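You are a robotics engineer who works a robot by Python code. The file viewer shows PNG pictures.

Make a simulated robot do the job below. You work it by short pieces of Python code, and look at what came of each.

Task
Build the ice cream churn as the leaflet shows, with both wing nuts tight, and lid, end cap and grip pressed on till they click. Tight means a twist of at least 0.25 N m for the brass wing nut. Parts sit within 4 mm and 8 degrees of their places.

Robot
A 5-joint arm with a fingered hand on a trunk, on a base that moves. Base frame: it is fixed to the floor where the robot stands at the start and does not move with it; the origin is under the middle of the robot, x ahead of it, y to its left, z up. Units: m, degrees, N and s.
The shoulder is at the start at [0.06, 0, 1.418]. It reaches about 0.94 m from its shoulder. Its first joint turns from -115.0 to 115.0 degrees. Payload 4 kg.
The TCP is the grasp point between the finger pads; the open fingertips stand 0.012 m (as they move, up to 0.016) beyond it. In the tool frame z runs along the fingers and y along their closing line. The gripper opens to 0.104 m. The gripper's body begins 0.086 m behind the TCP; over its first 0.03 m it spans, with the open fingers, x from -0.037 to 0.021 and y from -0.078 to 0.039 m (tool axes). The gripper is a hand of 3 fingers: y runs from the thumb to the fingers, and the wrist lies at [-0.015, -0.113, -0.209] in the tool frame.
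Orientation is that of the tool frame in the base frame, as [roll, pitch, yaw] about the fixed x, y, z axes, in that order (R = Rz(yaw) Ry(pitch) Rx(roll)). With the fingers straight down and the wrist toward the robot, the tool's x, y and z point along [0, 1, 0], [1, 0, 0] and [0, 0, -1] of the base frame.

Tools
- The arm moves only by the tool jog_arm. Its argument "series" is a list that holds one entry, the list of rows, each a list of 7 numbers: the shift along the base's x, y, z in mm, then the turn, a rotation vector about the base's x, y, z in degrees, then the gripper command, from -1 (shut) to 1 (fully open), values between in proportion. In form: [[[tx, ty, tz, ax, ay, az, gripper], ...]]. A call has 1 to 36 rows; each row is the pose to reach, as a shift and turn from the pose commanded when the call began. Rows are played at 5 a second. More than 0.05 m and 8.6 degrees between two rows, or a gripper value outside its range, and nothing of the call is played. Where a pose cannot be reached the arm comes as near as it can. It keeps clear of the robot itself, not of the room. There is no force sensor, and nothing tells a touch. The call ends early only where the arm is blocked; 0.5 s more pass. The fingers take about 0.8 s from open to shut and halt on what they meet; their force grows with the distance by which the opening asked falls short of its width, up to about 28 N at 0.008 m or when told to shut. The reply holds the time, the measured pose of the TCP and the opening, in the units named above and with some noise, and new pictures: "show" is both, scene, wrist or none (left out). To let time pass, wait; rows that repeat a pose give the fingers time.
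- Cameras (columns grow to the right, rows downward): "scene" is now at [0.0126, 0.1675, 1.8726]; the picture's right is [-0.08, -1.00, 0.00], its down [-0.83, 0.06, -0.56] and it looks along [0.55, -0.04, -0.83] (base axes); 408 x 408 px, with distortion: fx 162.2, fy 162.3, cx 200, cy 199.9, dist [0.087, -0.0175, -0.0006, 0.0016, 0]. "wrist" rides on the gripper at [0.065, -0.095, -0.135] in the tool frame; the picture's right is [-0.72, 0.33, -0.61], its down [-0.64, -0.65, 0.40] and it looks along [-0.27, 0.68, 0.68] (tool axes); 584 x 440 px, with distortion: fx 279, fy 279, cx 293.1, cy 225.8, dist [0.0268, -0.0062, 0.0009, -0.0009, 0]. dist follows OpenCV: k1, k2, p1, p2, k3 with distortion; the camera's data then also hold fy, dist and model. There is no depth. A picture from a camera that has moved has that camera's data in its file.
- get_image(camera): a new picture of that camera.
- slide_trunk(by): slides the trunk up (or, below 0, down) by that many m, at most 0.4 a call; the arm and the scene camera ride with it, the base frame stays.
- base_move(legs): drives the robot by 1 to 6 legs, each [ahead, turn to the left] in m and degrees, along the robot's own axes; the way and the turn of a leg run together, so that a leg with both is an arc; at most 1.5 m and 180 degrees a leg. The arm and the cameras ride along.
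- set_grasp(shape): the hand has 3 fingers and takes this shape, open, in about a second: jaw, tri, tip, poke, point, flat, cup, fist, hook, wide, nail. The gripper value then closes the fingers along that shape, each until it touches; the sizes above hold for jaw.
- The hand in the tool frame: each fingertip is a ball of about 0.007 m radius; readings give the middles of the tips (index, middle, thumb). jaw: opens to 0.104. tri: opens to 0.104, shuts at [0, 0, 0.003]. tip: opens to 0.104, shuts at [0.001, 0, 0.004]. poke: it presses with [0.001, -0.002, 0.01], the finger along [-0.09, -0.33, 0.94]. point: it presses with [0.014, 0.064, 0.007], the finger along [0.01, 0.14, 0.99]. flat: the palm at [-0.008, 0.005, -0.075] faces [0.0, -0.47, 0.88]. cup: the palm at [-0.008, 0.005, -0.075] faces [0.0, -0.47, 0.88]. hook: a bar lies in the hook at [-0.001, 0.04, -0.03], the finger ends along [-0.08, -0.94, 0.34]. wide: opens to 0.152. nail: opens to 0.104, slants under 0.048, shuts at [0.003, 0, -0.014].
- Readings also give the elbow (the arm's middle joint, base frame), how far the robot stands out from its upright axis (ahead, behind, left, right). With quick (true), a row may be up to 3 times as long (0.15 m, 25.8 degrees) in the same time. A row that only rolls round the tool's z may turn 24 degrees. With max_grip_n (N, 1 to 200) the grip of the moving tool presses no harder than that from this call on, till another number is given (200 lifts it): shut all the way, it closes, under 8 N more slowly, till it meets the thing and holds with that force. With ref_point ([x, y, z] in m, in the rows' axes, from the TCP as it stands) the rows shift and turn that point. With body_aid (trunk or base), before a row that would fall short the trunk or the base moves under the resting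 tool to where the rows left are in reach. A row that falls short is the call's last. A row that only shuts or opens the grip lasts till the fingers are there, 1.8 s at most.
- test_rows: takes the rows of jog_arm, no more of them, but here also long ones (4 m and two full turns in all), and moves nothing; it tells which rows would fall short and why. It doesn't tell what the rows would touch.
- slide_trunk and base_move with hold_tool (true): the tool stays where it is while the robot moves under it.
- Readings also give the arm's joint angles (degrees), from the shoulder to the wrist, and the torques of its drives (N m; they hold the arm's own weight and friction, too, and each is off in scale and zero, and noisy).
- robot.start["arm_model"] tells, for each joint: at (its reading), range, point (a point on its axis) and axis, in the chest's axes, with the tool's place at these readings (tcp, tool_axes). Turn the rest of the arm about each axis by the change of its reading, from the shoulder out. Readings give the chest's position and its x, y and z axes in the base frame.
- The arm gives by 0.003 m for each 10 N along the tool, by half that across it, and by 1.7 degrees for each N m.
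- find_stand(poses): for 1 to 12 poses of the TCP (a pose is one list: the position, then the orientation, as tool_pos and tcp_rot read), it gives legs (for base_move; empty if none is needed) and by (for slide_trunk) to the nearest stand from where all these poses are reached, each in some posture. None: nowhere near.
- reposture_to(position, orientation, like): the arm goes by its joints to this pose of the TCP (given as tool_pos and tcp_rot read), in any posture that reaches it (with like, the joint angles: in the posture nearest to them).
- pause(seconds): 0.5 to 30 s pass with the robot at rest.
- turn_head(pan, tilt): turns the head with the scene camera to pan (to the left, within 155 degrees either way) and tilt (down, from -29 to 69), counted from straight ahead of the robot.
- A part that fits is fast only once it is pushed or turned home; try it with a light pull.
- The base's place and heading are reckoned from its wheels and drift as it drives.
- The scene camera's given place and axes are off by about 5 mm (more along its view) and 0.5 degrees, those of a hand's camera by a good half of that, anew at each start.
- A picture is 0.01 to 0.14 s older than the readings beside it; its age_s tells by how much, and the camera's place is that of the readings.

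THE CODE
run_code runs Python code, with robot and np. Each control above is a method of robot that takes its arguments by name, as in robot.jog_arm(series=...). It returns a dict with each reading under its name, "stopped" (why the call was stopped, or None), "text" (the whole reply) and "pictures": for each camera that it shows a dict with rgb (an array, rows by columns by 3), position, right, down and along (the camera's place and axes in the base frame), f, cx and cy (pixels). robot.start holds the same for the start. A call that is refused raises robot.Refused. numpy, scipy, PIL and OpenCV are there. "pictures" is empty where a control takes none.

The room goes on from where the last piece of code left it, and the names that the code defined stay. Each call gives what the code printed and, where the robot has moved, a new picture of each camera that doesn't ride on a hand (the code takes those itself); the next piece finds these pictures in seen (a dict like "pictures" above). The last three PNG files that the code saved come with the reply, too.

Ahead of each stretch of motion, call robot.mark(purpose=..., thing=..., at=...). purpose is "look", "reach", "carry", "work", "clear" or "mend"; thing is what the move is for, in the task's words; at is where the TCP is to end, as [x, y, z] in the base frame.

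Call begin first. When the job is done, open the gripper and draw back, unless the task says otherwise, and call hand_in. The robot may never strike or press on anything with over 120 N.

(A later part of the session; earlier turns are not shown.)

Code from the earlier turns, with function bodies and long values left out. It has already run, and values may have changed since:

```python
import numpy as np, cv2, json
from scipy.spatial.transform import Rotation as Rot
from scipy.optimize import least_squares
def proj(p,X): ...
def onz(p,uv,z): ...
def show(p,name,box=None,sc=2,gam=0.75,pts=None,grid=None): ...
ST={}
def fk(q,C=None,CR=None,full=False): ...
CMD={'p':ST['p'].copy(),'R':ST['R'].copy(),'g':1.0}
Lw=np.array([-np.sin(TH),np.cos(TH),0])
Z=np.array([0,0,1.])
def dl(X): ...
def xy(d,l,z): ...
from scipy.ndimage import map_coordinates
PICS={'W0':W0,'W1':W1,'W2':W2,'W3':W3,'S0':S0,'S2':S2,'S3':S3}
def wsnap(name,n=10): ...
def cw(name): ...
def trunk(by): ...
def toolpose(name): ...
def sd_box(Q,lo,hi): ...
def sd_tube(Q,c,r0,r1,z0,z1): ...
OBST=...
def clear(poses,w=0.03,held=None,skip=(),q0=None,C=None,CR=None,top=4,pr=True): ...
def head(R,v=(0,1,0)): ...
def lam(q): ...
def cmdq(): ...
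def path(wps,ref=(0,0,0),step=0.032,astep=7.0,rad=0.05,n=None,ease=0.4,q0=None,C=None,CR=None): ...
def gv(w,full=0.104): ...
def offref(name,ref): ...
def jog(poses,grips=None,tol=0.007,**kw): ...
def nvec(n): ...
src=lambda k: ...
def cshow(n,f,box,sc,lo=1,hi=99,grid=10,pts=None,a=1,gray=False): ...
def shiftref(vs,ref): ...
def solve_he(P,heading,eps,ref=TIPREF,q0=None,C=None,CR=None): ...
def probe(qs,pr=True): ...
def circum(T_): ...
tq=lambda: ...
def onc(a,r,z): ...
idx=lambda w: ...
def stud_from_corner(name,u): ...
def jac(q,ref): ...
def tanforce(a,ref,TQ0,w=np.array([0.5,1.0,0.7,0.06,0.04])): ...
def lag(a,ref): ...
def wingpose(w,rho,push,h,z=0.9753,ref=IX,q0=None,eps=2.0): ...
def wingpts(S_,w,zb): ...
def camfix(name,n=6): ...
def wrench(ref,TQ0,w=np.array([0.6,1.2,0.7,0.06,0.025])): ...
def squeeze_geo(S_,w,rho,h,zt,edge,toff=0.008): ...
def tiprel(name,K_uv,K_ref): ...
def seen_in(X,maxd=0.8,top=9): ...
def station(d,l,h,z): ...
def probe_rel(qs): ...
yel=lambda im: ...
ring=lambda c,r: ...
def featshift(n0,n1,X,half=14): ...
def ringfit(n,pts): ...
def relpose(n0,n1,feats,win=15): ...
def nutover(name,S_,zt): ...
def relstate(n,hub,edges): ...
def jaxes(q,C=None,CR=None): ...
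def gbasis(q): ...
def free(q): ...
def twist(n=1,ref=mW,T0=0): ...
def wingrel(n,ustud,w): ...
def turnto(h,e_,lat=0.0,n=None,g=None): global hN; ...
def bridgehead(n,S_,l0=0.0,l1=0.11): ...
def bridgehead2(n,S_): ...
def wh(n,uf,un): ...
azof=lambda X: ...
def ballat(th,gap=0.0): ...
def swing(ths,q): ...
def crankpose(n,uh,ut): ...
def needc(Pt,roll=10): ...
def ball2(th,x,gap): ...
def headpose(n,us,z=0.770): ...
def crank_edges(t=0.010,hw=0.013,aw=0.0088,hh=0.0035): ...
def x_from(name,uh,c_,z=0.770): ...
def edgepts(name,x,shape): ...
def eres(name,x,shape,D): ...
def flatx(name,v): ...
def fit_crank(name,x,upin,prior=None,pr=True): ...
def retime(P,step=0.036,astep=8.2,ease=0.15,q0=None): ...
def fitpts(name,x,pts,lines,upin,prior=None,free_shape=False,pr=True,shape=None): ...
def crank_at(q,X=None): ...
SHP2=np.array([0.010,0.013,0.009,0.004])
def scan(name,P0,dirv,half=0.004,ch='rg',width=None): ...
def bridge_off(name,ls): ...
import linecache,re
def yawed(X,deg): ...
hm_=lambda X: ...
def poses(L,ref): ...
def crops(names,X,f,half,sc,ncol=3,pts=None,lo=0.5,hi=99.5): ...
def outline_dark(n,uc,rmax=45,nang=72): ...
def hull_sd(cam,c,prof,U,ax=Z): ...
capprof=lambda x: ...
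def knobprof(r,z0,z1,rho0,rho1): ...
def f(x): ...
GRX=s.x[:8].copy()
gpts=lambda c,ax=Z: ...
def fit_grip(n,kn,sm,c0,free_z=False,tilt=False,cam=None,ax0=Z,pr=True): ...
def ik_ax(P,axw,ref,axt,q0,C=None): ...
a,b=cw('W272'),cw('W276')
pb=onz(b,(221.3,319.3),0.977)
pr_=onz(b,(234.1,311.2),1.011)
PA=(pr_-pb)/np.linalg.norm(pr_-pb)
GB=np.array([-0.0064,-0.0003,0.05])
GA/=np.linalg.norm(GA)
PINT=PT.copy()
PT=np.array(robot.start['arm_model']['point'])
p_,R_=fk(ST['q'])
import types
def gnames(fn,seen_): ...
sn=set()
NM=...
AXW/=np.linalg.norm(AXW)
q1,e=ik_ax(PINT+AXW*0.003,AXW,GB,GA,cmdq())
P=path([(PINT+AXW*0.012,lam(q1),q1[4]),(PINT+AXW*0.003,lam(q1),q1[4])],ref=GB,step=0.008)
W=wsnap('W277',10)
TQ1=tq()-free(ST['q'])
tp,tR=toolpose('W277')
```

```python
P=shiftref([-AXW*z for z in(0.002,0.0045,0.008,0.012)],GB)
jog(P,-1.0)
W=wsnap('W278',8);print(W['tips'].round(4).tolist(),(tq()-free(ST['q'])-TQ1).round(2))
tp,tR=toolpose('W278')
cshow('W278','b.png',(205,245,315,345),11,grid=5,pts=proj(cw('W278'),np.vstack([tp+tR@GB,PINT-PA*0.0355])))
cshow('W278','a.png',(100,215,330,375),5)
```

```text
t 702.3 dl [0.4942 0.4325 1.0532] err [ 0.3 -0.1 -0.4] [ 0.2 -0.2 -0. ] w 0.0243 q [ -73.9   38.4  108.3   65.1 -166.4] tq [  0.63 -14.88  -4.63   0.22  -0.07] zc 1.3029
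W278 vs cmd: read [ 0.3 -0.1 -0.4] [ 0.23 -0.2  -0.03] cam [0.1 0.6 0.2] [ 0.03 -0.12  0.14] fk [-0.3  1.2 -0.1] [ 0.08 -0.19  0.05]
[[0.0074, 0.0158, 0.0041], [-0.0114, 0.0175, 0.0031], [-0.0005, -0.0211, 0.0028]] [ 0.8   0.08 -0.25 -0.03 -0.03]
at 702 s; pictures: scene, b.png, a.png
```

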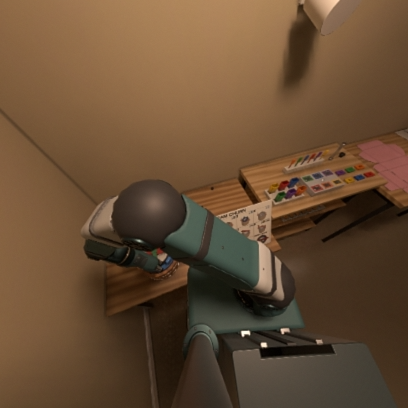

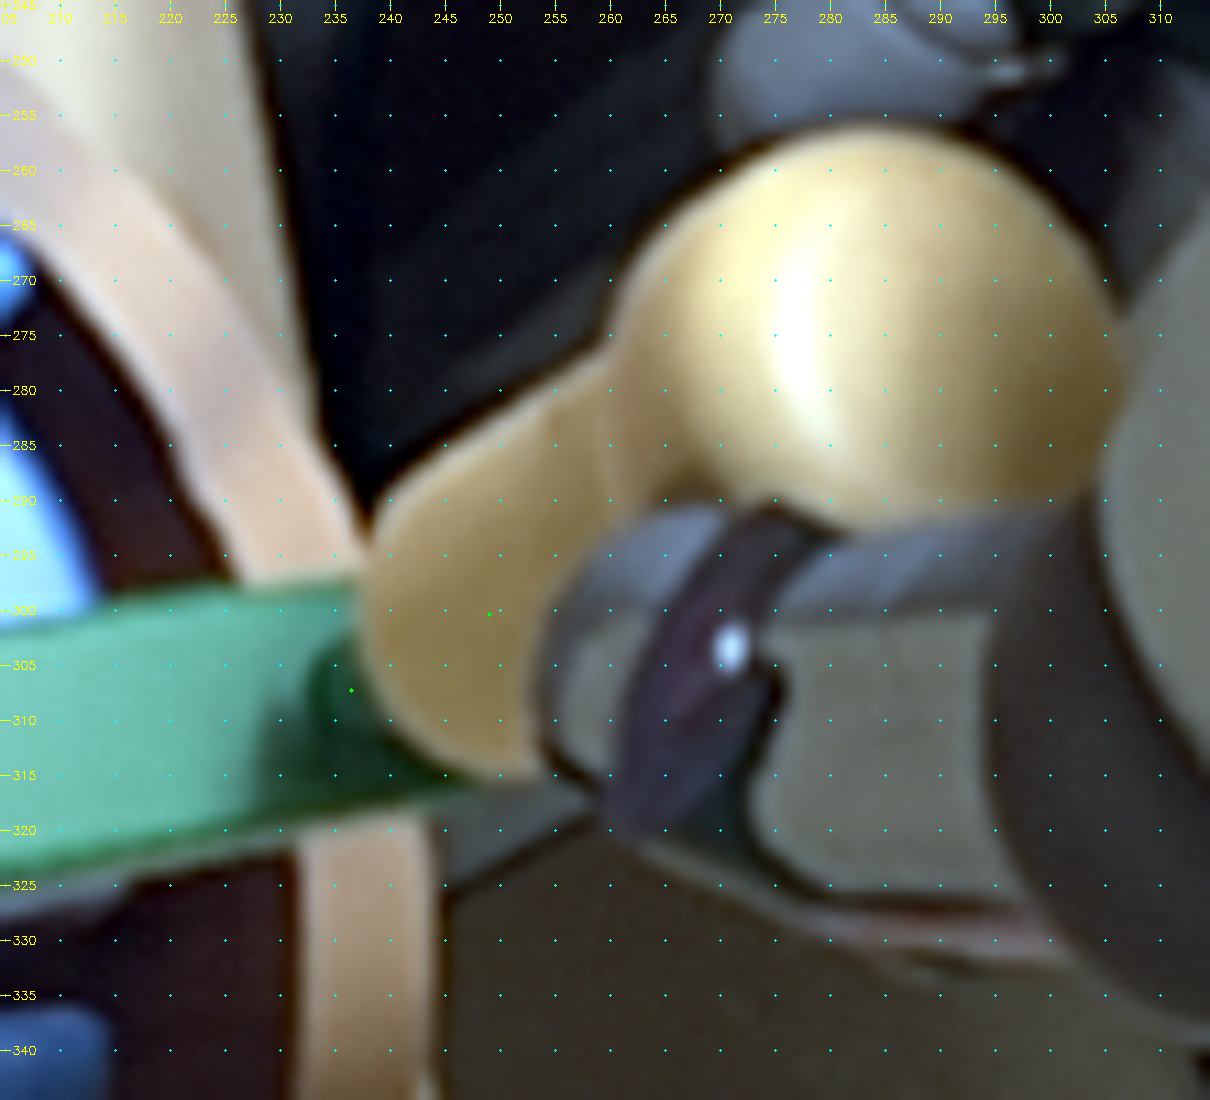

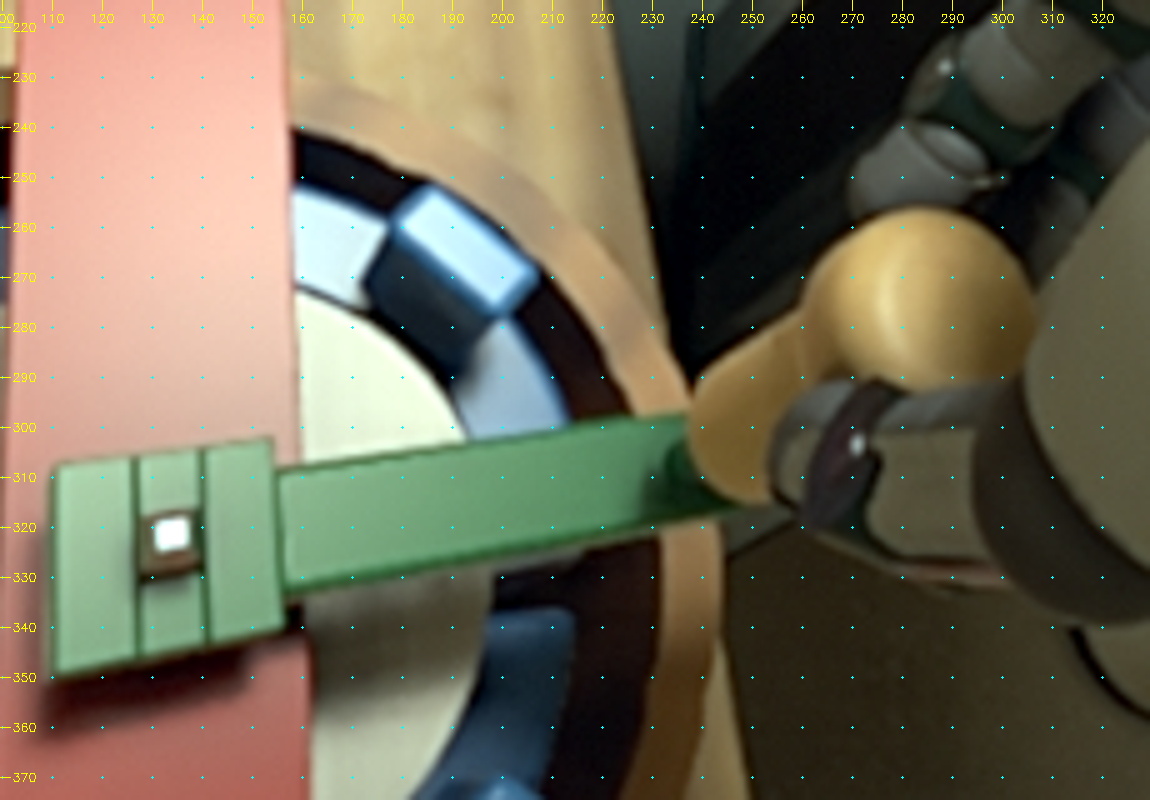

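```python
DN=xy(-0.09,-0.028,0.9955)-xy(0,0,0);DN/=np.linalg.norm(DN)
P=shiftref([-DN*z for z in(0.004,0.01,0.016,0.020,0.022)],GB)
jog(P,-1.0)
W=wsnap('W279',8);print(W['tips'].round(4).tolist(),(tq()-free(ST['q'])-TQ1).round(2))
tp,tR=toolpose('W279');print('base',dl(tp+tR@GB))
cshow('W279','a.png',(100,215,330,375),5)
def crank_z(n):
    "where the crank's edges lie across, near the pin"
    p=cw(n);im=PICS[n]['rgb'].astype(float);G=np.log(im[...,1]+4)-np.log(im[...,0]+4);out=[]
    for u in(170,195,215):
        v=np.arange(262,345,0.1);g=map_coordinates(G,[v,np.full_like(v,u)],order=1);gr=np.gradient(g);out.append((u,round(v[np.argmax(gr)],1),round(v[np.argmin(gr)],1)))
    return out
for n in('W276','W277','W278','W279'): print(n,crank_z(n))
```

```text
t 703.7 dl [0.4952 0.4332 1.03  ] err [-0.6  0.1 -1.7] [ 0.1 -0.2  0.2] w 0.0241 q [ -73.6   41.6  107.5   62.8 -166.6] tq [  0.18 -15.36  -4.28   0.28  -0.04] zc 1.3029
W279 vs cmd: read [-0.6  0.1 -1.7] [ 0.09 -0.17  0.17] cam [-1.3  0.9 -1. ] [ 0.03 -0.02  0.3 ] fk [-0.3  0.6 -1.1] [ 0.08 -0.05  0.13]
[[0.0075, 0.0168, 0.0044], [-0.0114, 0.0175, 0.0031], [0.0009, -0.0196, 0.0024]] [ 0.35 -0.01 -0.14  0.03 -0.  ]
base [0.4977 0.4378 0.9806]
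W276 [(170, np.float64(269.5), np.float64(293.3)), (195, np.float64(342.5), np.float64(336.4)), (215, np.float64(309.4), np.float64(333.7))]
W277 [(170, np.float64(282.2), np.float64(334.3)), (195, np.float64(338.1), np.float64(329.1)), (215, np.float64(301.3), np.float64(327.1))]
W278 [(170, np.float64(306.3), np.float64(331.2)), (195, np.float64(273.7), np.float64(326.1)), (215, np.float64(298.3), np.float64(327.2))]
W279 [(170, np.float64(299.2), np.float64(327.1)), (195, np.float64(296.4), np.float64(282.8)), (215, np.float64(278.1), np.float64(265.7))]
at 704 s; pictures: scene, a.png
```

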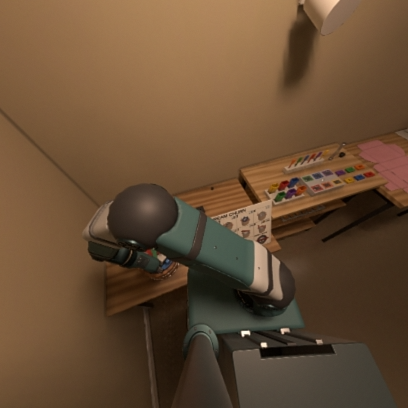

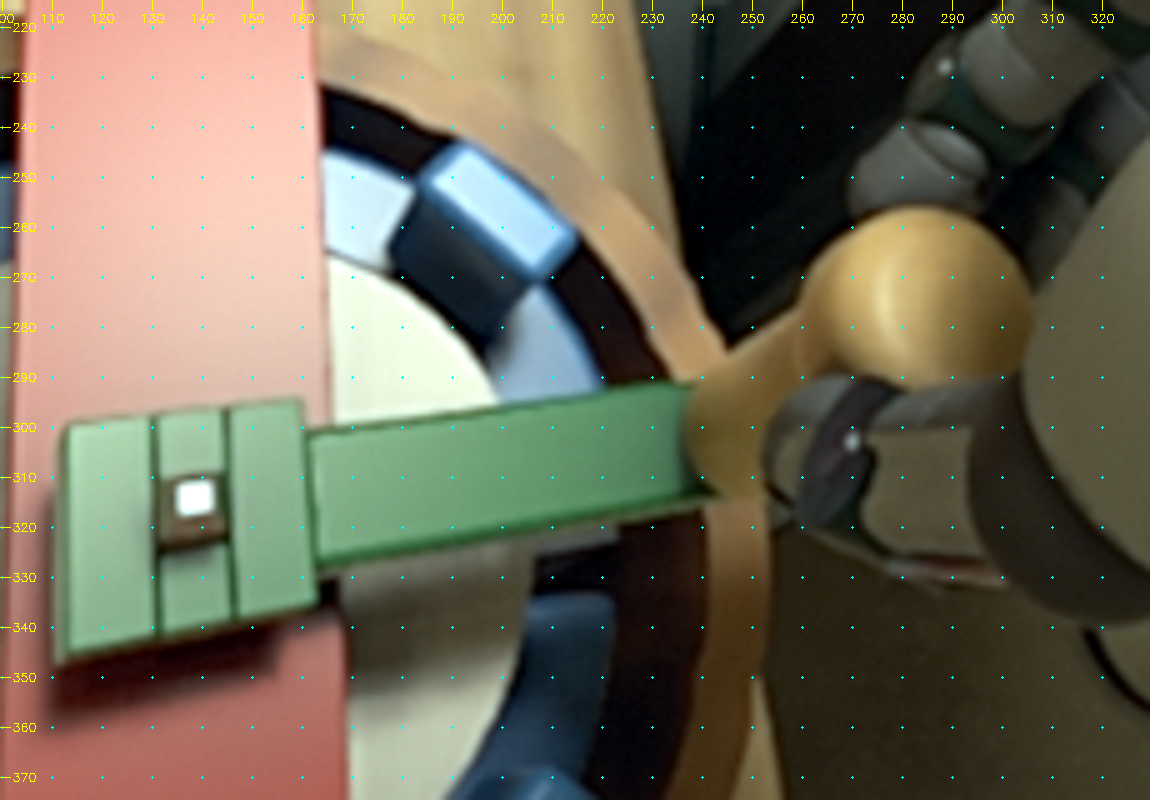

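```python
def axw(d_,l_): v=xy(d_,l_,1)-xy(0,0,0);return v/np.linalg.norm(v)
def seq_ax(L,ref,axt):
    q=cmdq();o=[]
    for P_,a_ in L: q,e=ik_ax(P_,a_,ref,axt,q);assert e<1e-3;o.append(fk(q))
    return o
def force(ref,T_=None):
    q=ST['q'];d_=tq()-free(q)-(0 if T_ is None else T_);A=jac(q,ref)[:,2];w=1/np.array([0.5,0.45,0.3,0.06,0.05]);return float((A*w)@(d_*w)/((A*w)@(A*w)))
print(jac(ST['q'],GB).round(3))
B0=CMD['p']+CMD['R']@GB
robot.mark(purpose='work',thing='grip',at=(CMD['p']-Z*0.012).tolist())
P=seq_ax([(B0-DN*0.002,axw(-0.108,-0.028)),(B0-DN*0.004,axw(-0.11,-0.028)),(B0-DN*0.0065,axw(-0.125,-0.025)),(B0-DN*0.009,axw(-0.14,-0.022))],GB,GA)
jog(P,-1.0,tol=0.012,max_grip_n=24)
W=wsnap('W280',8);print(W['tips'].round(4).tolist(),(tq()-free(ST['q'])-TQ1).round(2),'Fz %.1f'%force(GB,TQ1))
tp,tR=toolpose('W280');print('base',dl(tp+tR@GB))
cshow('W280','a.png',(100,215,330,375),5)
```

```text
[[ 0.246 -0.284  0.   ]
 [-0.23  -0.226 -0.374]
 [-0.393 -0.386 -0.121]
 [-0.19  -0.187  0.093]
 [ 0.029 -0.058  0.012]]
t 704.9 dl [0.4953 0.4348 1.0234] err [0.6 1.  0.8] [-0.1  0.   0.2] w 0.0209 q [ -74.1   42.3  107.7   61.1 -163.7] tq [  1.97 -14.47  -4.81  -0.04  -0.06] zc 1.3029
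W280 vs cmd: read [0.6 1.  0.8] [-0.05  0.03  0.17] cam [-1.3  1.2  1.7] [-0.07  0.06  0.28] fk [-0.8  1.3  1. ] [ 0.06 -0.06  0.24]
[[0.0056, 0.0165, 0.0041], [-0.0124, 0.0182, 0.0049], [-0.0003, -0.0193, 0.0032]] [ 2.14  0.93 -0.75 -0.28 -0.02] Fz -2.5
base [0.4984 0.4382 0.9743]
at 705 s; pictures: scene, a.png
```

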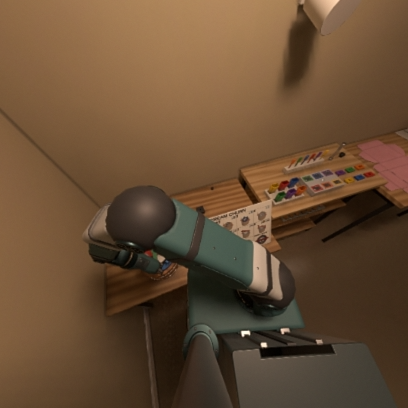

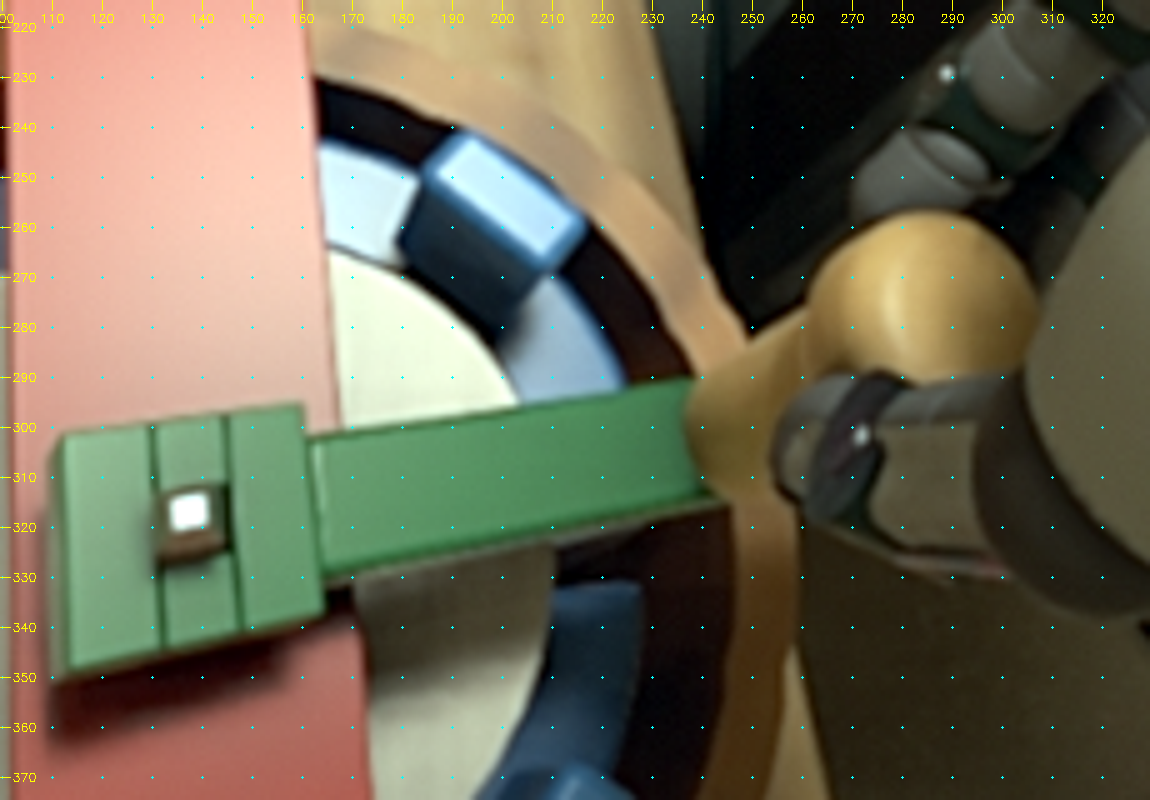

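```python
P=seq_ax([(B0-DN*0.0115,axw(-0.15,-0.022)),(B0-DN*0.014,axw(-0.158,-0.022))],GB,GA)
jog(P,-1.0,tol=0.012)
W=wsnap('W281',8);print(W['tips'].round(4).tolist(),(tq()-free(ST['q'])-TQ1).round(2),'Fz %.1f'%force(GB,TQ1))
tp,tR=toolpose('W281');print('base',dl(tp+tR@GB))
cshow('W281','a.png',(100,215,330,375),5)
x=twist(1,GB)
```

```text
t 709.4 dl [0.4936 0.4346 1.0168] err [-0.7  1.1 -0.7] [-0.2 -0.2  0. ] w 0.0116 q [ -74.3   42.8  108.    59.6 -161.7] tq [  0.46 -15.18  -4.39   0.3   -0.06] zc 1.3028
W281 vs cmd: read [-0.7  1.1 -0.7] [-0.15 -0.23  0.01] cam [-0.7  1.3  1.1] [-0.07 -0.12 -0.03] fk [-0.4  1.3 -0. ] [-0.08 -0.27 -0.2 ]
[[0.0052, 0.0064, 0.0011], [-0.0101, 0.0068, 0.0013], [0.0011, -0.0029, -0.001]] [ 0.63  0.24 -0.4   0.06 -0.02] Fz 0.5
base [0.4996 0.4387 0.9687]
   dtq [ 0.08 -0.13 -0.13  0.03  0.  ] F [ 0.3 -0.1  0.5] twist -0.019 +- 0.080
at 710 s; pictures: scene, a.png
```

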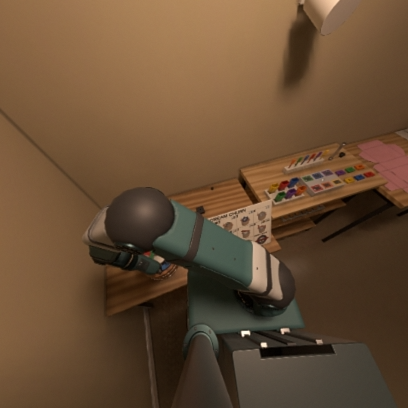

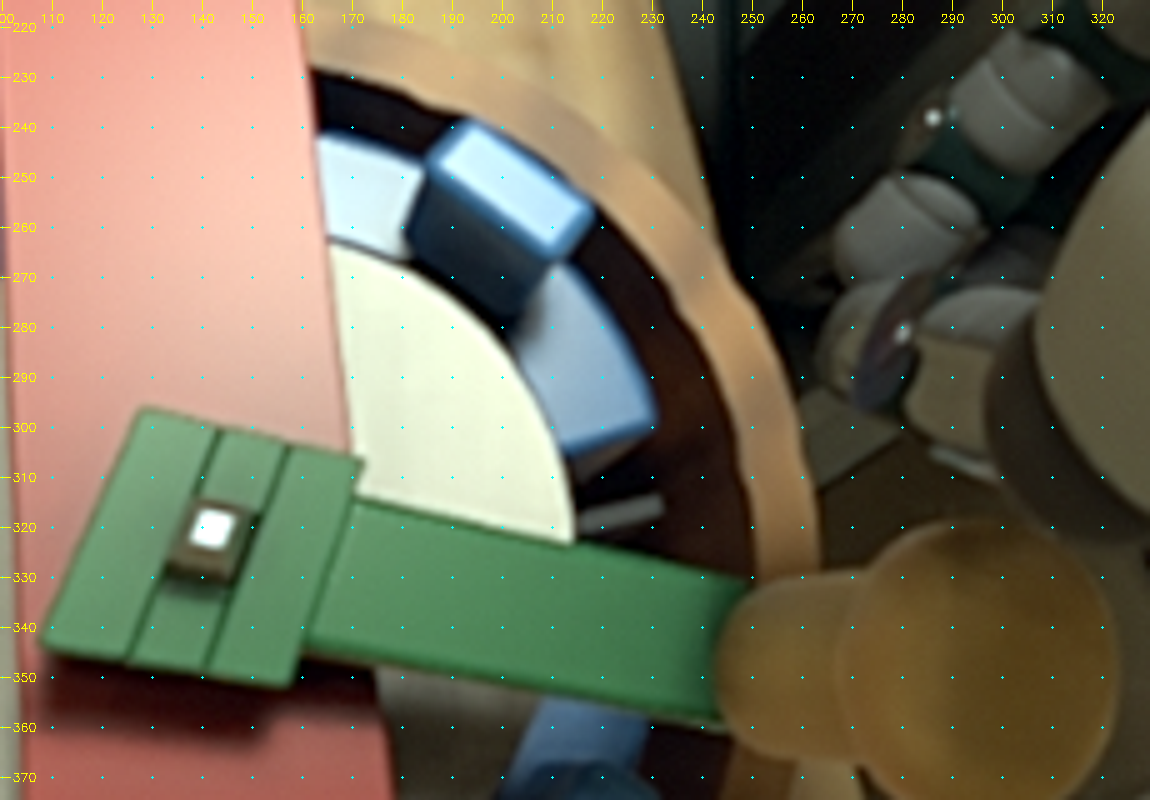

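```python
W=wsnap('W282',10)
cshow('W282','a.png',(100,288,180,360),13,grid=5)
cshow('W282','b.png',(225,305,335,395),11,grid=5,hi=98)
show(PICS['W282'],'w.png',sc=2,gam=0.7)
```

```text
W282 vs cmd: read [-0.7  1.1 -0.7] [-0.15 -0.23  0.01] cam [-0.7  1.4  1.1] [-0.07 -0.12 -0.03] fk [-0.4  1.3 -0. ] [-0.08 -0.27 -0.2 ]
at 710 s; pictures: a.png, b.png, w.png
```

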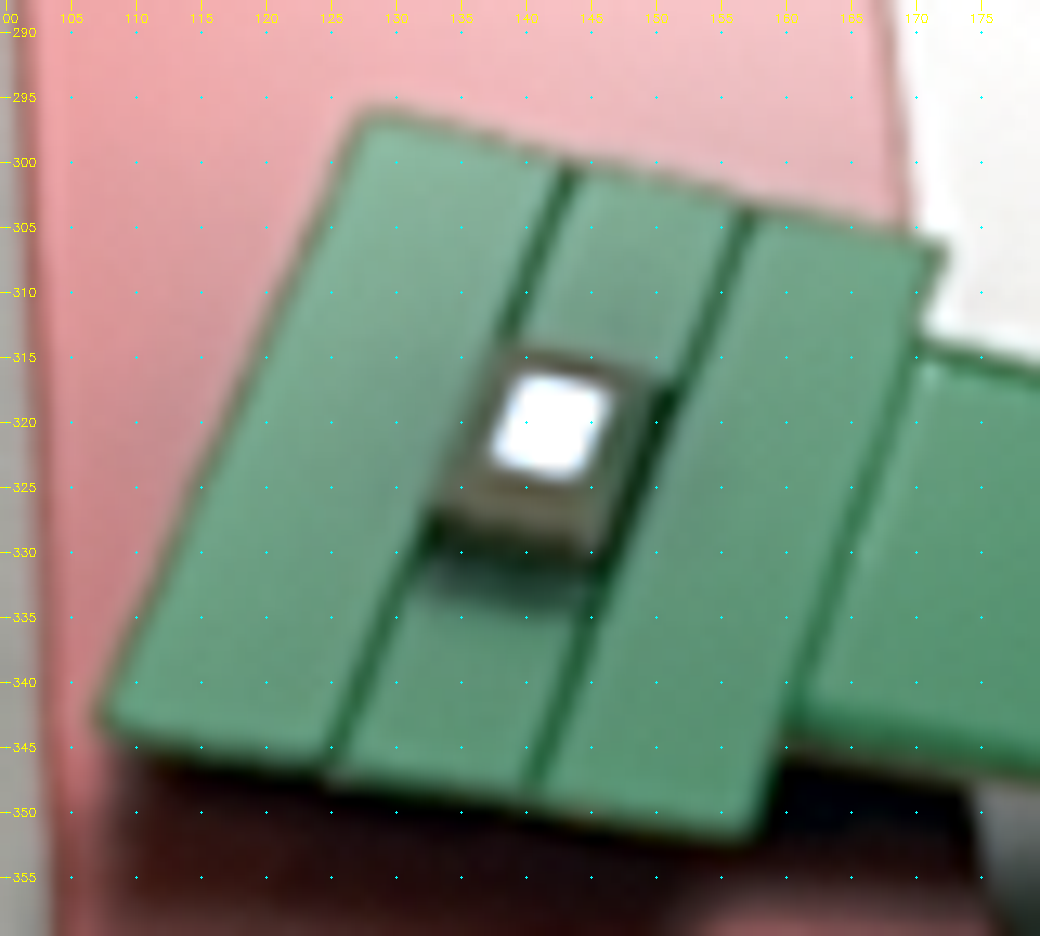

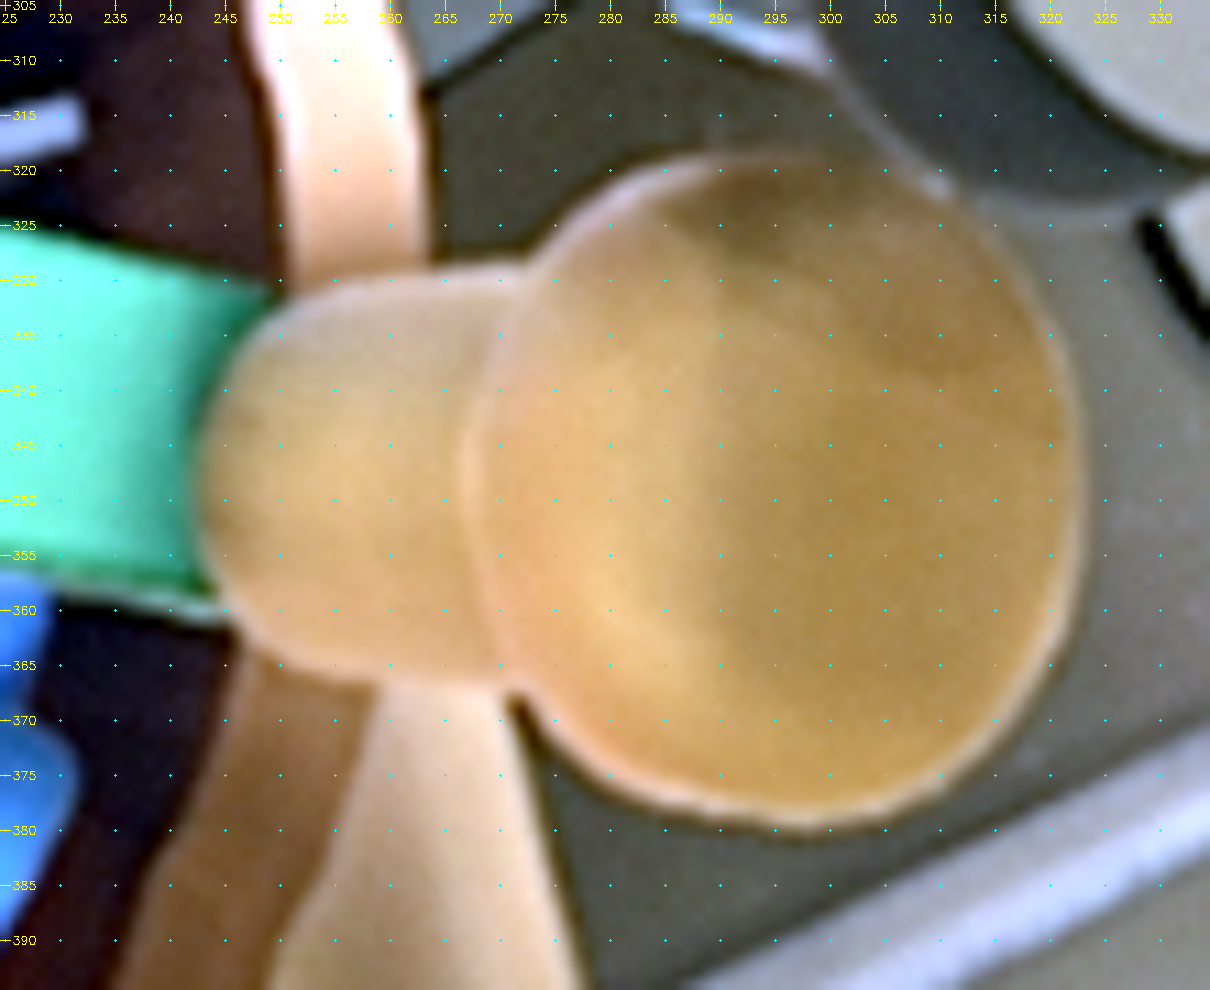

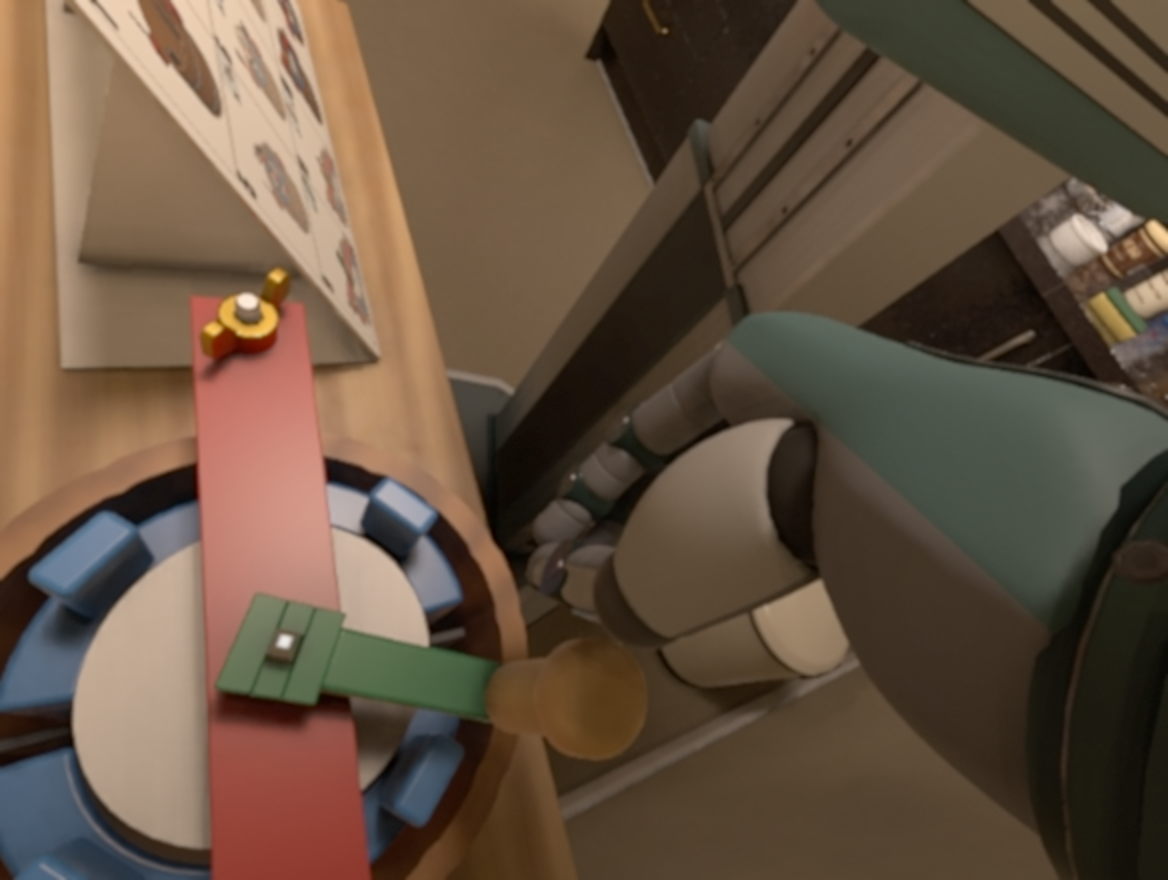

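```python
def fit_both(n,pts,lines,kn,sm,hole0,hd0,pr=True,ushaft=None):
    "crank with the grip on its pin, in the picture's frame; returns hole, R, gap"
    cam=cw(n);t,hw,aw,hh=SHP2;m={'h':hw,'k':hh,'a':aw}
    def un(x):
        Rw=np.c_[nvec(hd0),nvec(hd0+90),Z]@Rot.from_rotvec(x[:3]).as_matrix();H=hole0+x[3:6];Rg=Rw@Rot.from_rotvec([x[9],x[10],0]).as_matrix();return H,Rw,H+Rw@[0.075+x[7],x[8],x[6]],Rg[:,2]
    def f(x):
        H,Rw,B,ax=un(x);Tp=lambda P:proj(cam,H+Rw@np.array(P,float));out=[]
        for (sx,sy,sz,kx,ky),u in pts: out+=list((Tp((sx*m[kx],sy*m[ky],-sz*t))-u)/0.4)
        for (sy,sz),us in lines:
            a_=Tp((0.015,sy*aw,-sz*t));b_=Tp((0.07,sy*aw,-sz*t));nn=np.array([-(b_-a_)[1],(b_-a_)[0]]);nn/=np.linalg.norm(nn);out+=[(np.array(u)-a_)@nn/0.5 for u in us]
        out+=list(hull_sd(cam,B,knobprof(*GRX[3:8]),np.array(kn),ax)/0.5)+list(hull_sd(cam,B,[(GRX[2],0),(GRX[2],0.04)],np.array(sm),ax)/0.5)
        return np.r_[out,x[7:9]/0.0003,x[9:11]/0.012]
    s_=least_squares(f,np.zeros(11),x_scale=[.02]*3+[1e-3]*6+[.02]*2);H,Rw,B,ax=un(s_.x);sd=np.sqrt(np.diag(np.linalg.inv(s_.jac.T@s_.jac)))
    if pr: print(n,'hole',dl(H).round(4),'heading %.1f pitch %.1f roll %.1f'%(head(Rw,(1,0,0)),np.degrees(np.arcsin(Rw[2,0])),np.degrees(np.arcsin(Rw[2,1]))),'gap %.1f +- %.1f'%(s_.x[6]*1e3,sd[6]*1e3),'base',dl(B).round(4),'top',dl(B+ax*GRX[5]).round(4),'axis',dl(ax).round(3),'rms %.2f'%np.sqrt(np.mean(s_.fun**2)))
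    return H,Rw,B,ax
pts282=[((-1,1,0,'h','h'),(127.5,295)),((1,1,0,'h','h'),(172.8,306.3)),((-1,-1,0,'h','h'),(106.3,344)),((1,-1,0,'h','h'),(158,352.6)),
((-1,1,0,'k','h'),(143.7,299.2)),((-1,-1,0,'k','h'),(124.6,347.3)),((1,1,0,'k','h'),(157.5,302.5)),((1,-1,0,'k','h'),(140.3,349.6)),((1,1,0,'k','k'),(151.8,317.2)),((-1,-1,0,'k','k'),(132,329))]
lines282=[((1,0),[(172,313.7),(179,315.2),(226,324.3),(248,330)]),((-1,1),[(165,346.3),(175,348),(231,359),(243,361.2)])]
kn282=[(294,318.2),(282,321.2),(274,327),(308,320.5),(318,330.5),(323.4,348),(321.5,362),(313,375),(298,380),(283,377.7),(274,370.3),(266.5,348)]
sm282=[(265,328.2),(256,329.5),(249,333),(244,340),(242.2,349),(244.5,358),(251,364.7),(262,366.8),(269,367)]
H2,Rw2,B2,ax2=fit_both('W282',pts282,lines282,kn282,sm282,xy(0.573,0.435,0.984),155)
p=cw('W282');print('shaft top',dl(onz(p,(142,320.3),0.994)))
X_=[onz(p,u,0.994) for u in[(139.7,315.8),(146.7,317.3),(137.2,323.5),(143.9,324.7)]];print('shaft heading',np.degrees(np.arctan2(*dl(X_[1]-X_[0]+X_[3]-X_[2])[1::-1])),np.degrees(np.arctan2(*dl(X_[2]-X_[0]+X_[3]-X_[1])[1::-1]))+90)
print(dl(offref('W282',np.zeros(3))))
```

```text
W282 hole [0.5713 0.4373 0.9865] heading 152.4 pitch -5.2 roll 1.8 gap -0.0 +- 1.1 base [0.5059 0.4716 0.9797] top [0.5027 0.4764 1.0357] axis [-0.057  0.087  0.995] rms 1.12
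shaft top [0.5714 0.4365 0.994 ]
shaft heading 152.0442914682694 154.75082777997505
[-0.001   0.0011  0.0011]
at 710 s; pictures: none, as the robot has not moved
```

```python
PREF=np.array([-0.0025,0.0013,0.0104]);TZ=np.array([0,0,-1.])
KT=xy(0.5028,0.4752,1.0325);OUTW=nvec(152.4)
lean=lambda deg,hd=152.4,side=1.0:(lambda v:v/np.linalg.norm(v))(Z+np.tan(np.radians(deg))*nvec(hd)-np.tan(np.radians(side))*nvec(hd+90))
q1,e=ik_ax(KT+lean(6)*0.006,lean(6),PREF,TZ,cmdq());print(q1,lam(q1),e)
c0=CMD['p']+CMD['R']@PREF;print(dl(c0))
P=path([(c0+Z*0.042-Lw*0.002,lam(cmdq()),-163.5),(KT+lean(6)*0.018,lam(q1),q1[4]),(KT+lean(6)*0.004,lam(q1),q1[4])],ref=PREF,step=0.018,rad=0.015);print(len(P))
OBST['grip']=lambda Q:np.minimum(sd_tube(Q,[0.505,0.473],0,0.012,0.977,1.02),sd_tube(Q,[0.5035,0.4745],0,0.015,1.015,1.0325))
OBST['crank']=lambda Q:sd_box(Q,[0.495,0.421,0.962],[0.586,0.48,0.985])
for i in range(len(P)): clear(P[i:i+1],0.003,top=1)
robot.mark(purpose='mend',thing='grip',at=P[-1][0].tolist())
jog(P,gv(0.0035))
W=wsnap('W283',8);print(W['tips'].round(4).tolist(),circum(W['tips']));TQ2=tq()-free(ST['q'])
cshow('W283','a.png',(100,215,330,375),5,pts=proj(cw('W283'),[KT]))
```

```text
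[ -75.3206   47.0402   93.7502   76.5979 -169.9602] -37.38829233800644 3.910286927866227e-06
[0.494  0.4344 1.0068]
6
clear: [('grip', 9, 0, [0.0, -0.016, -0.01])]
clear: [('grip', 21, 0, [0.0, -0.016, -0.01])]
clear: [('grip', 31, 0, [0.0, -0.016, -0.01])]
clear: [('grip', 31, 0, [0.0, -0.016, -0.01])]
clear: [('grip', 27, 0, [-0.012, 0.016, -0.01])]
clear: [('grip', 15, 0, [-0.012, 0.016, -0.01])]
t 711.3 dl [0.5044 0.476  1.046 ] err [ 0.1  0.3 -1.1] [ 0.  -0.2 -0.2] w 0.0034 q [ -75.3   47.4   93.7   76.4 -169.8] tq [  0.71 -16.58  -4.79   0.28  -0.09] zc 1.3029
W283 vs cmd: read [ 0.1  0.3 -1.1] [ 0.01 -0.21 -0.17] cam [0.3 0.6 0. ] [ 0.06 -0.01 -0.14] fk [-0.3 -0.3 -0.8] [-0.15  0.01 -0.11]
[[0.0059, 0.0091, 0.0034], [-0.0106, 0.0089, 0.0049], [0.0, -0.0091, 0.003]] (array([-0.0023,  0.0017]), np.float64(0.011023844290550797))
at 712 s; pictures: scene, a.png
```

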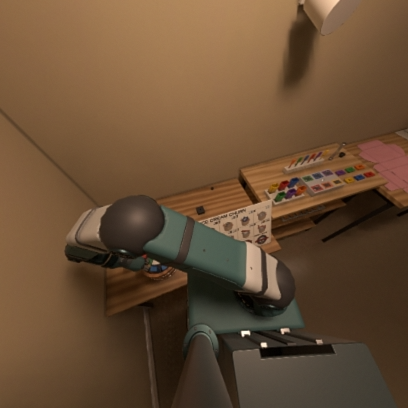

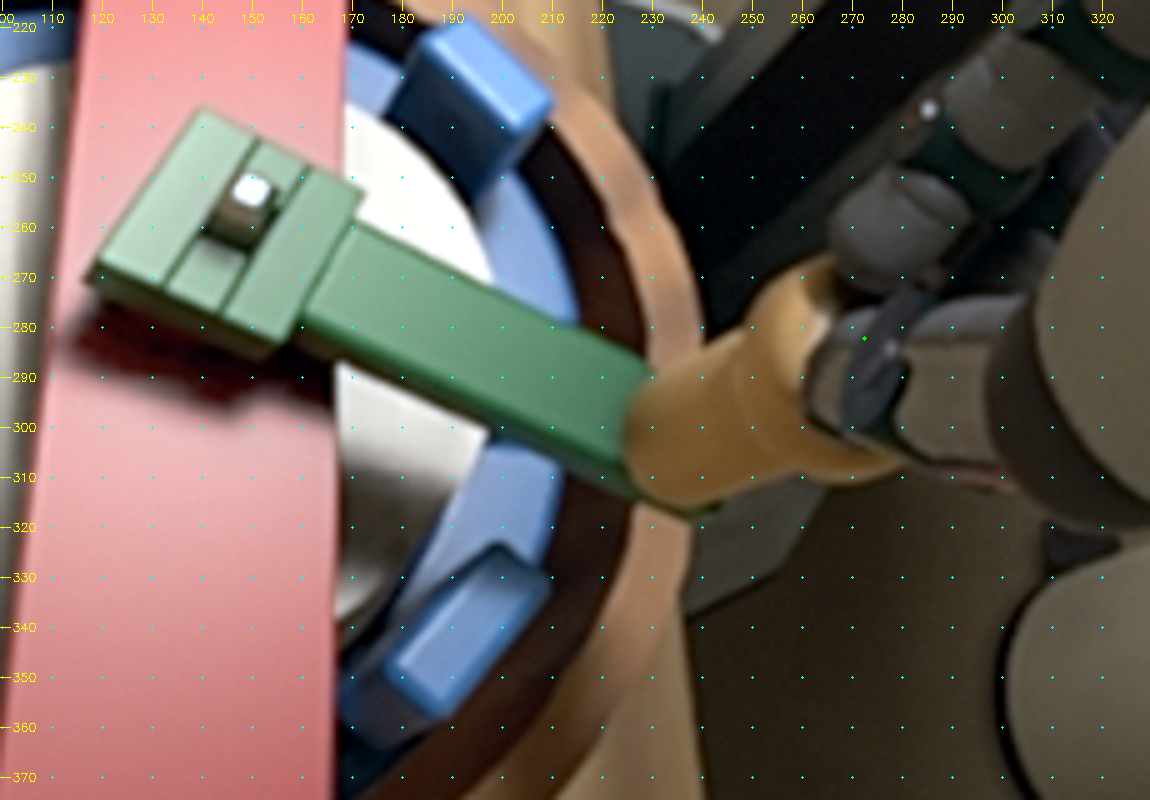

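```python
cshow('W283','b.png',(215,255,300,325),13,grid=5,hi=98)
kn283=[(265,265.3),(255.5,269),(249.7,277.5),(268,311.3),(277,309),(246.3,292)];sm283=[(240,283),(230,288.5),(224.3,299),(227,310),(237,315.3),(250,312.5)]
def two_view_grip(obs,c0,ax0):
    e1=np.cross(ax0,[1,0.1,0]);e1/=np.linalg.norm(e1);e2=np.cross(ax0,e1)
    def un(x): ax=ax0+x[3]*e1+x[4]*e2;return c0+x[:3],ax/np.linalg.norm(ax)
    def f(x):
        c,ax=un(x);r=[]
        for i,(n,kn,sm) in enumerate(obs):
            o=x[5+3*i:8+3*i];r+=[hull_sd(cw(n),c+o,knobprof(*GRX[3:8]),np.array(kn),ax)/0.5,hull_sd(cw(n),c+o,[(GRX[2],0),(GRX[2],0.04)],np.array(sm),ax)/0.5,o/0.0007]
        return np.concatenate(r)
    s_=least_squares(f,np.zeros(5+3*len(obs)),x_scale=[1e-3]*3+[.02]*2+[1e-3]*3*len(obs));c,ax=un(s_.x);print('base',dl(c).round(4),'top',dl(c+ax*GRX[5]).round(4),'axis',dl(ax).round(3),'rms %.2f'%np.sqrt(np.mean(s_.fun**2)),s_.x[5:].round(4));return c+s_.x[-3:],ax
c,ax=two_view_grip([('W282',kn282,sm282),('W283',kn283,sm283)],B2,ax2)
tp,tR=toolpose('W283');print('top in tool',(c+ax*GRX[5]-tp)@tR,'axis in tool',ax@tR)
```

```text
base [0.5067 0.4723 0.9815] top [0.5035 0.4774 1.0375] axis [-0.057  0.091  0.994] rms 0.86 [-0.0003 -0.001  -0.0002  0.0003  0.001   0.0002]
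top in tool [-0.003  -0.0011  0.0092] axis in tool [ 0.0045 -0.0391 -0.9992]
at 712 s; pictures: b.png
```

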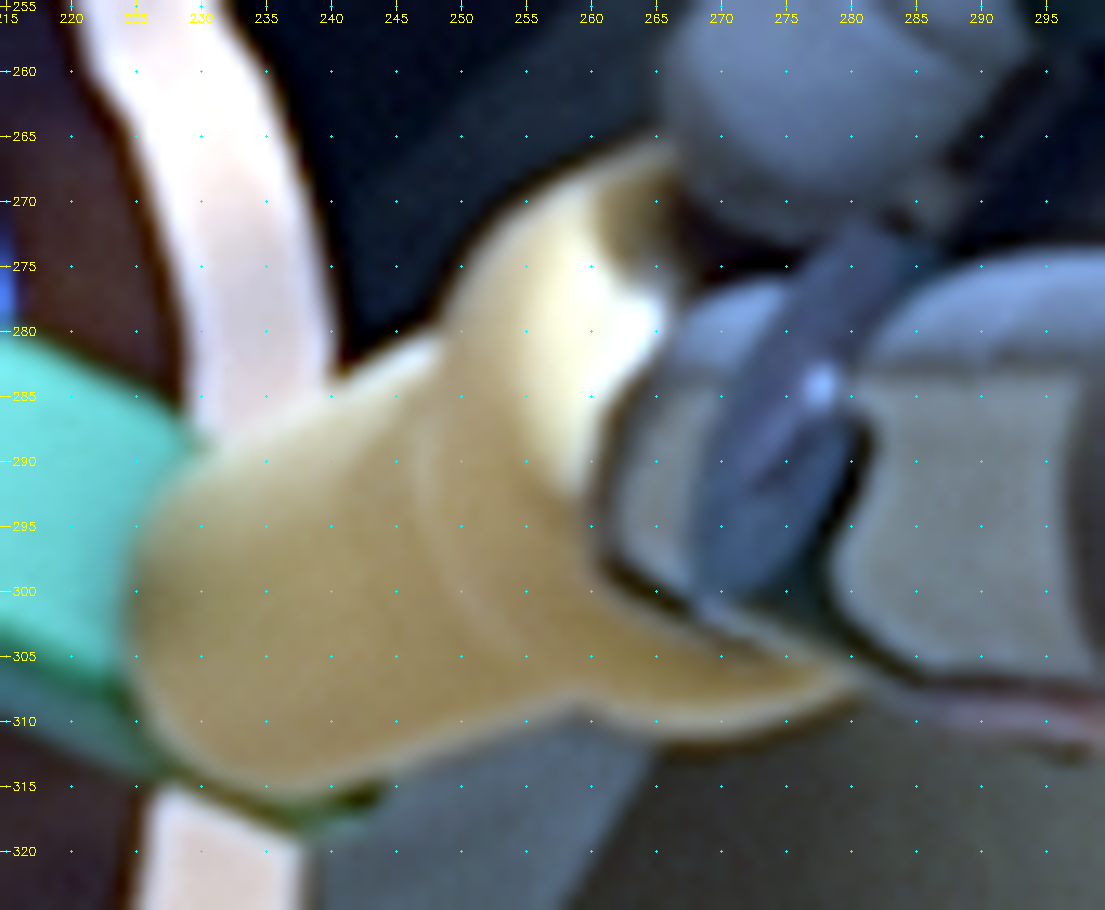

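```python
PREF=np.array([-0.0023,0.0017,0.0104]);K0=CMD['p']+CMD['R']@(PREF+[-0.0012,-0.0017,0])
robot.mark(purpose='work',thing='grip',at=(CMD['p']-Z*0.015).tolist())
P=seq_ax([(K0-Z*0.001,lean(6,side=1.7)),(K0-Z*0.0035+OUTW*0.001,lean(6.5,side=1.7)),(K0-Z*0.0065+OUTW*0.0024,lean(7.5,side=1.7)),(K0-Z*0.009+OUTW*0.0035,lean(8.5,side=1.7))],PREF,TZ)
jog(P,tol=0.012)
W=wsnap('W284',8);print(W['tips'].round(4).tolist(),(tq()-free(ST['q'])-TQ2).round(2),'Fz %.1f'%force(PREF,TQ2))
tp,tR=toolpose('W284');print('tips',dl(tp+tR@PREF))
cshow('W284','a.png',(100,215,330,375),5)
```

```text
t 712.9 dl [0.5    0.4799 1.0388] err [-0.9  0.6  0.8] [-0.1  0.1  0.1] w 0.0035 q [ -76.3   49.1   92.3   76.4 -165.7] tq [ -0.04 -15.63  -4.27   0.06  -0.04] zc 1.3029
W284 vs cmd: read [-0.9  0.6  0.8] [-0.1   0.08  0.14] cam [ 0.5  0.3 -0.5] [-0.04  0.06  0.07] fk [-0.   0.1  0.5] [-0.06  0.01 -0.03]
[[0.0059, 0.0091, 0.0034], [-0.0112, 0.0081, 0.0041], [0.0005, -0.0099, 0.0032]] [-0.75  1.19  0.48 -0.23  0.05] Fz -2.0
tips [0.4997 0.4791 1.0268]
at 713 s; pictures: scene, a.png
```

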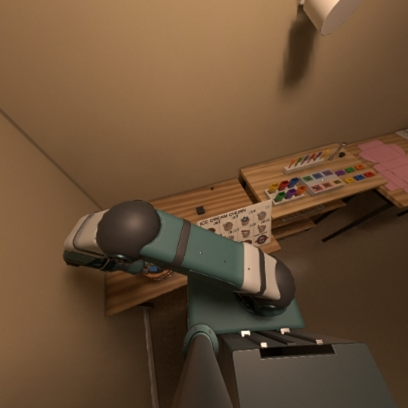

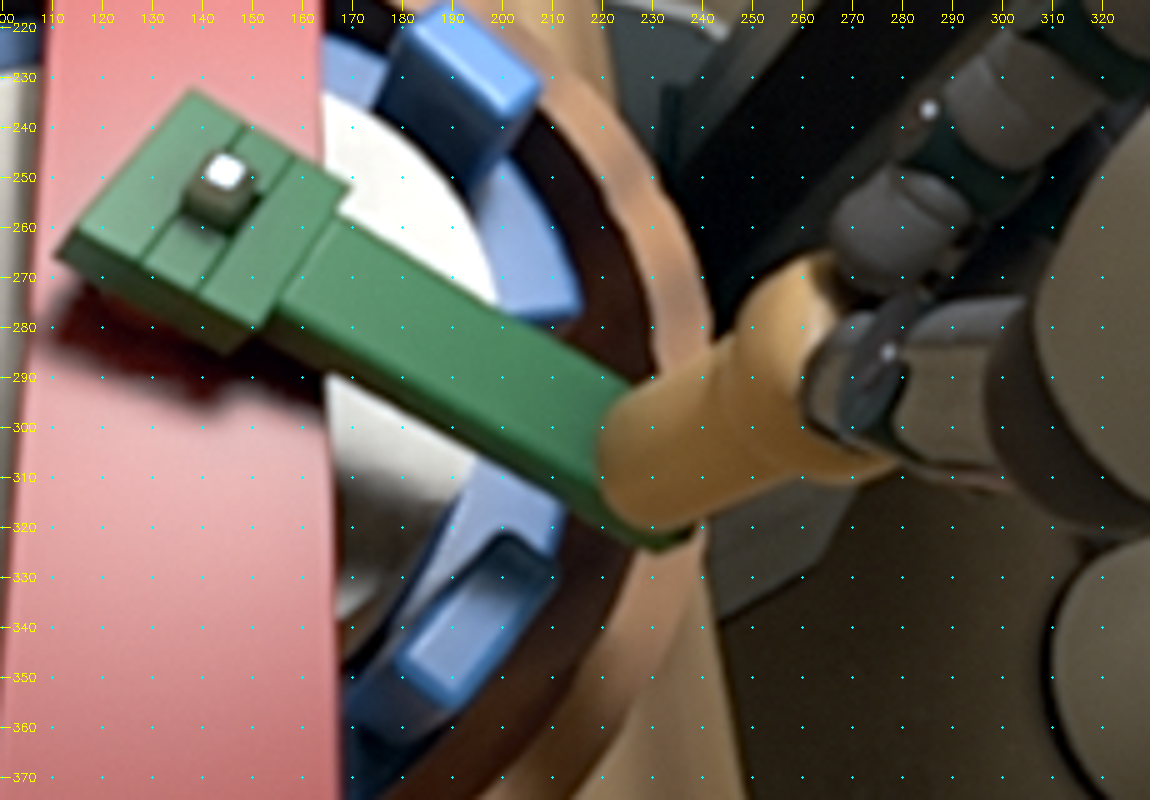

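```python
cshow('W284','a.png',(105,225,178,292),14,grid=5)
cshow('W284','b.png',(200,255,290,332),12,grid=5,hi=98)
```

```text
at 713 s; pictures: a.png, b.png
```

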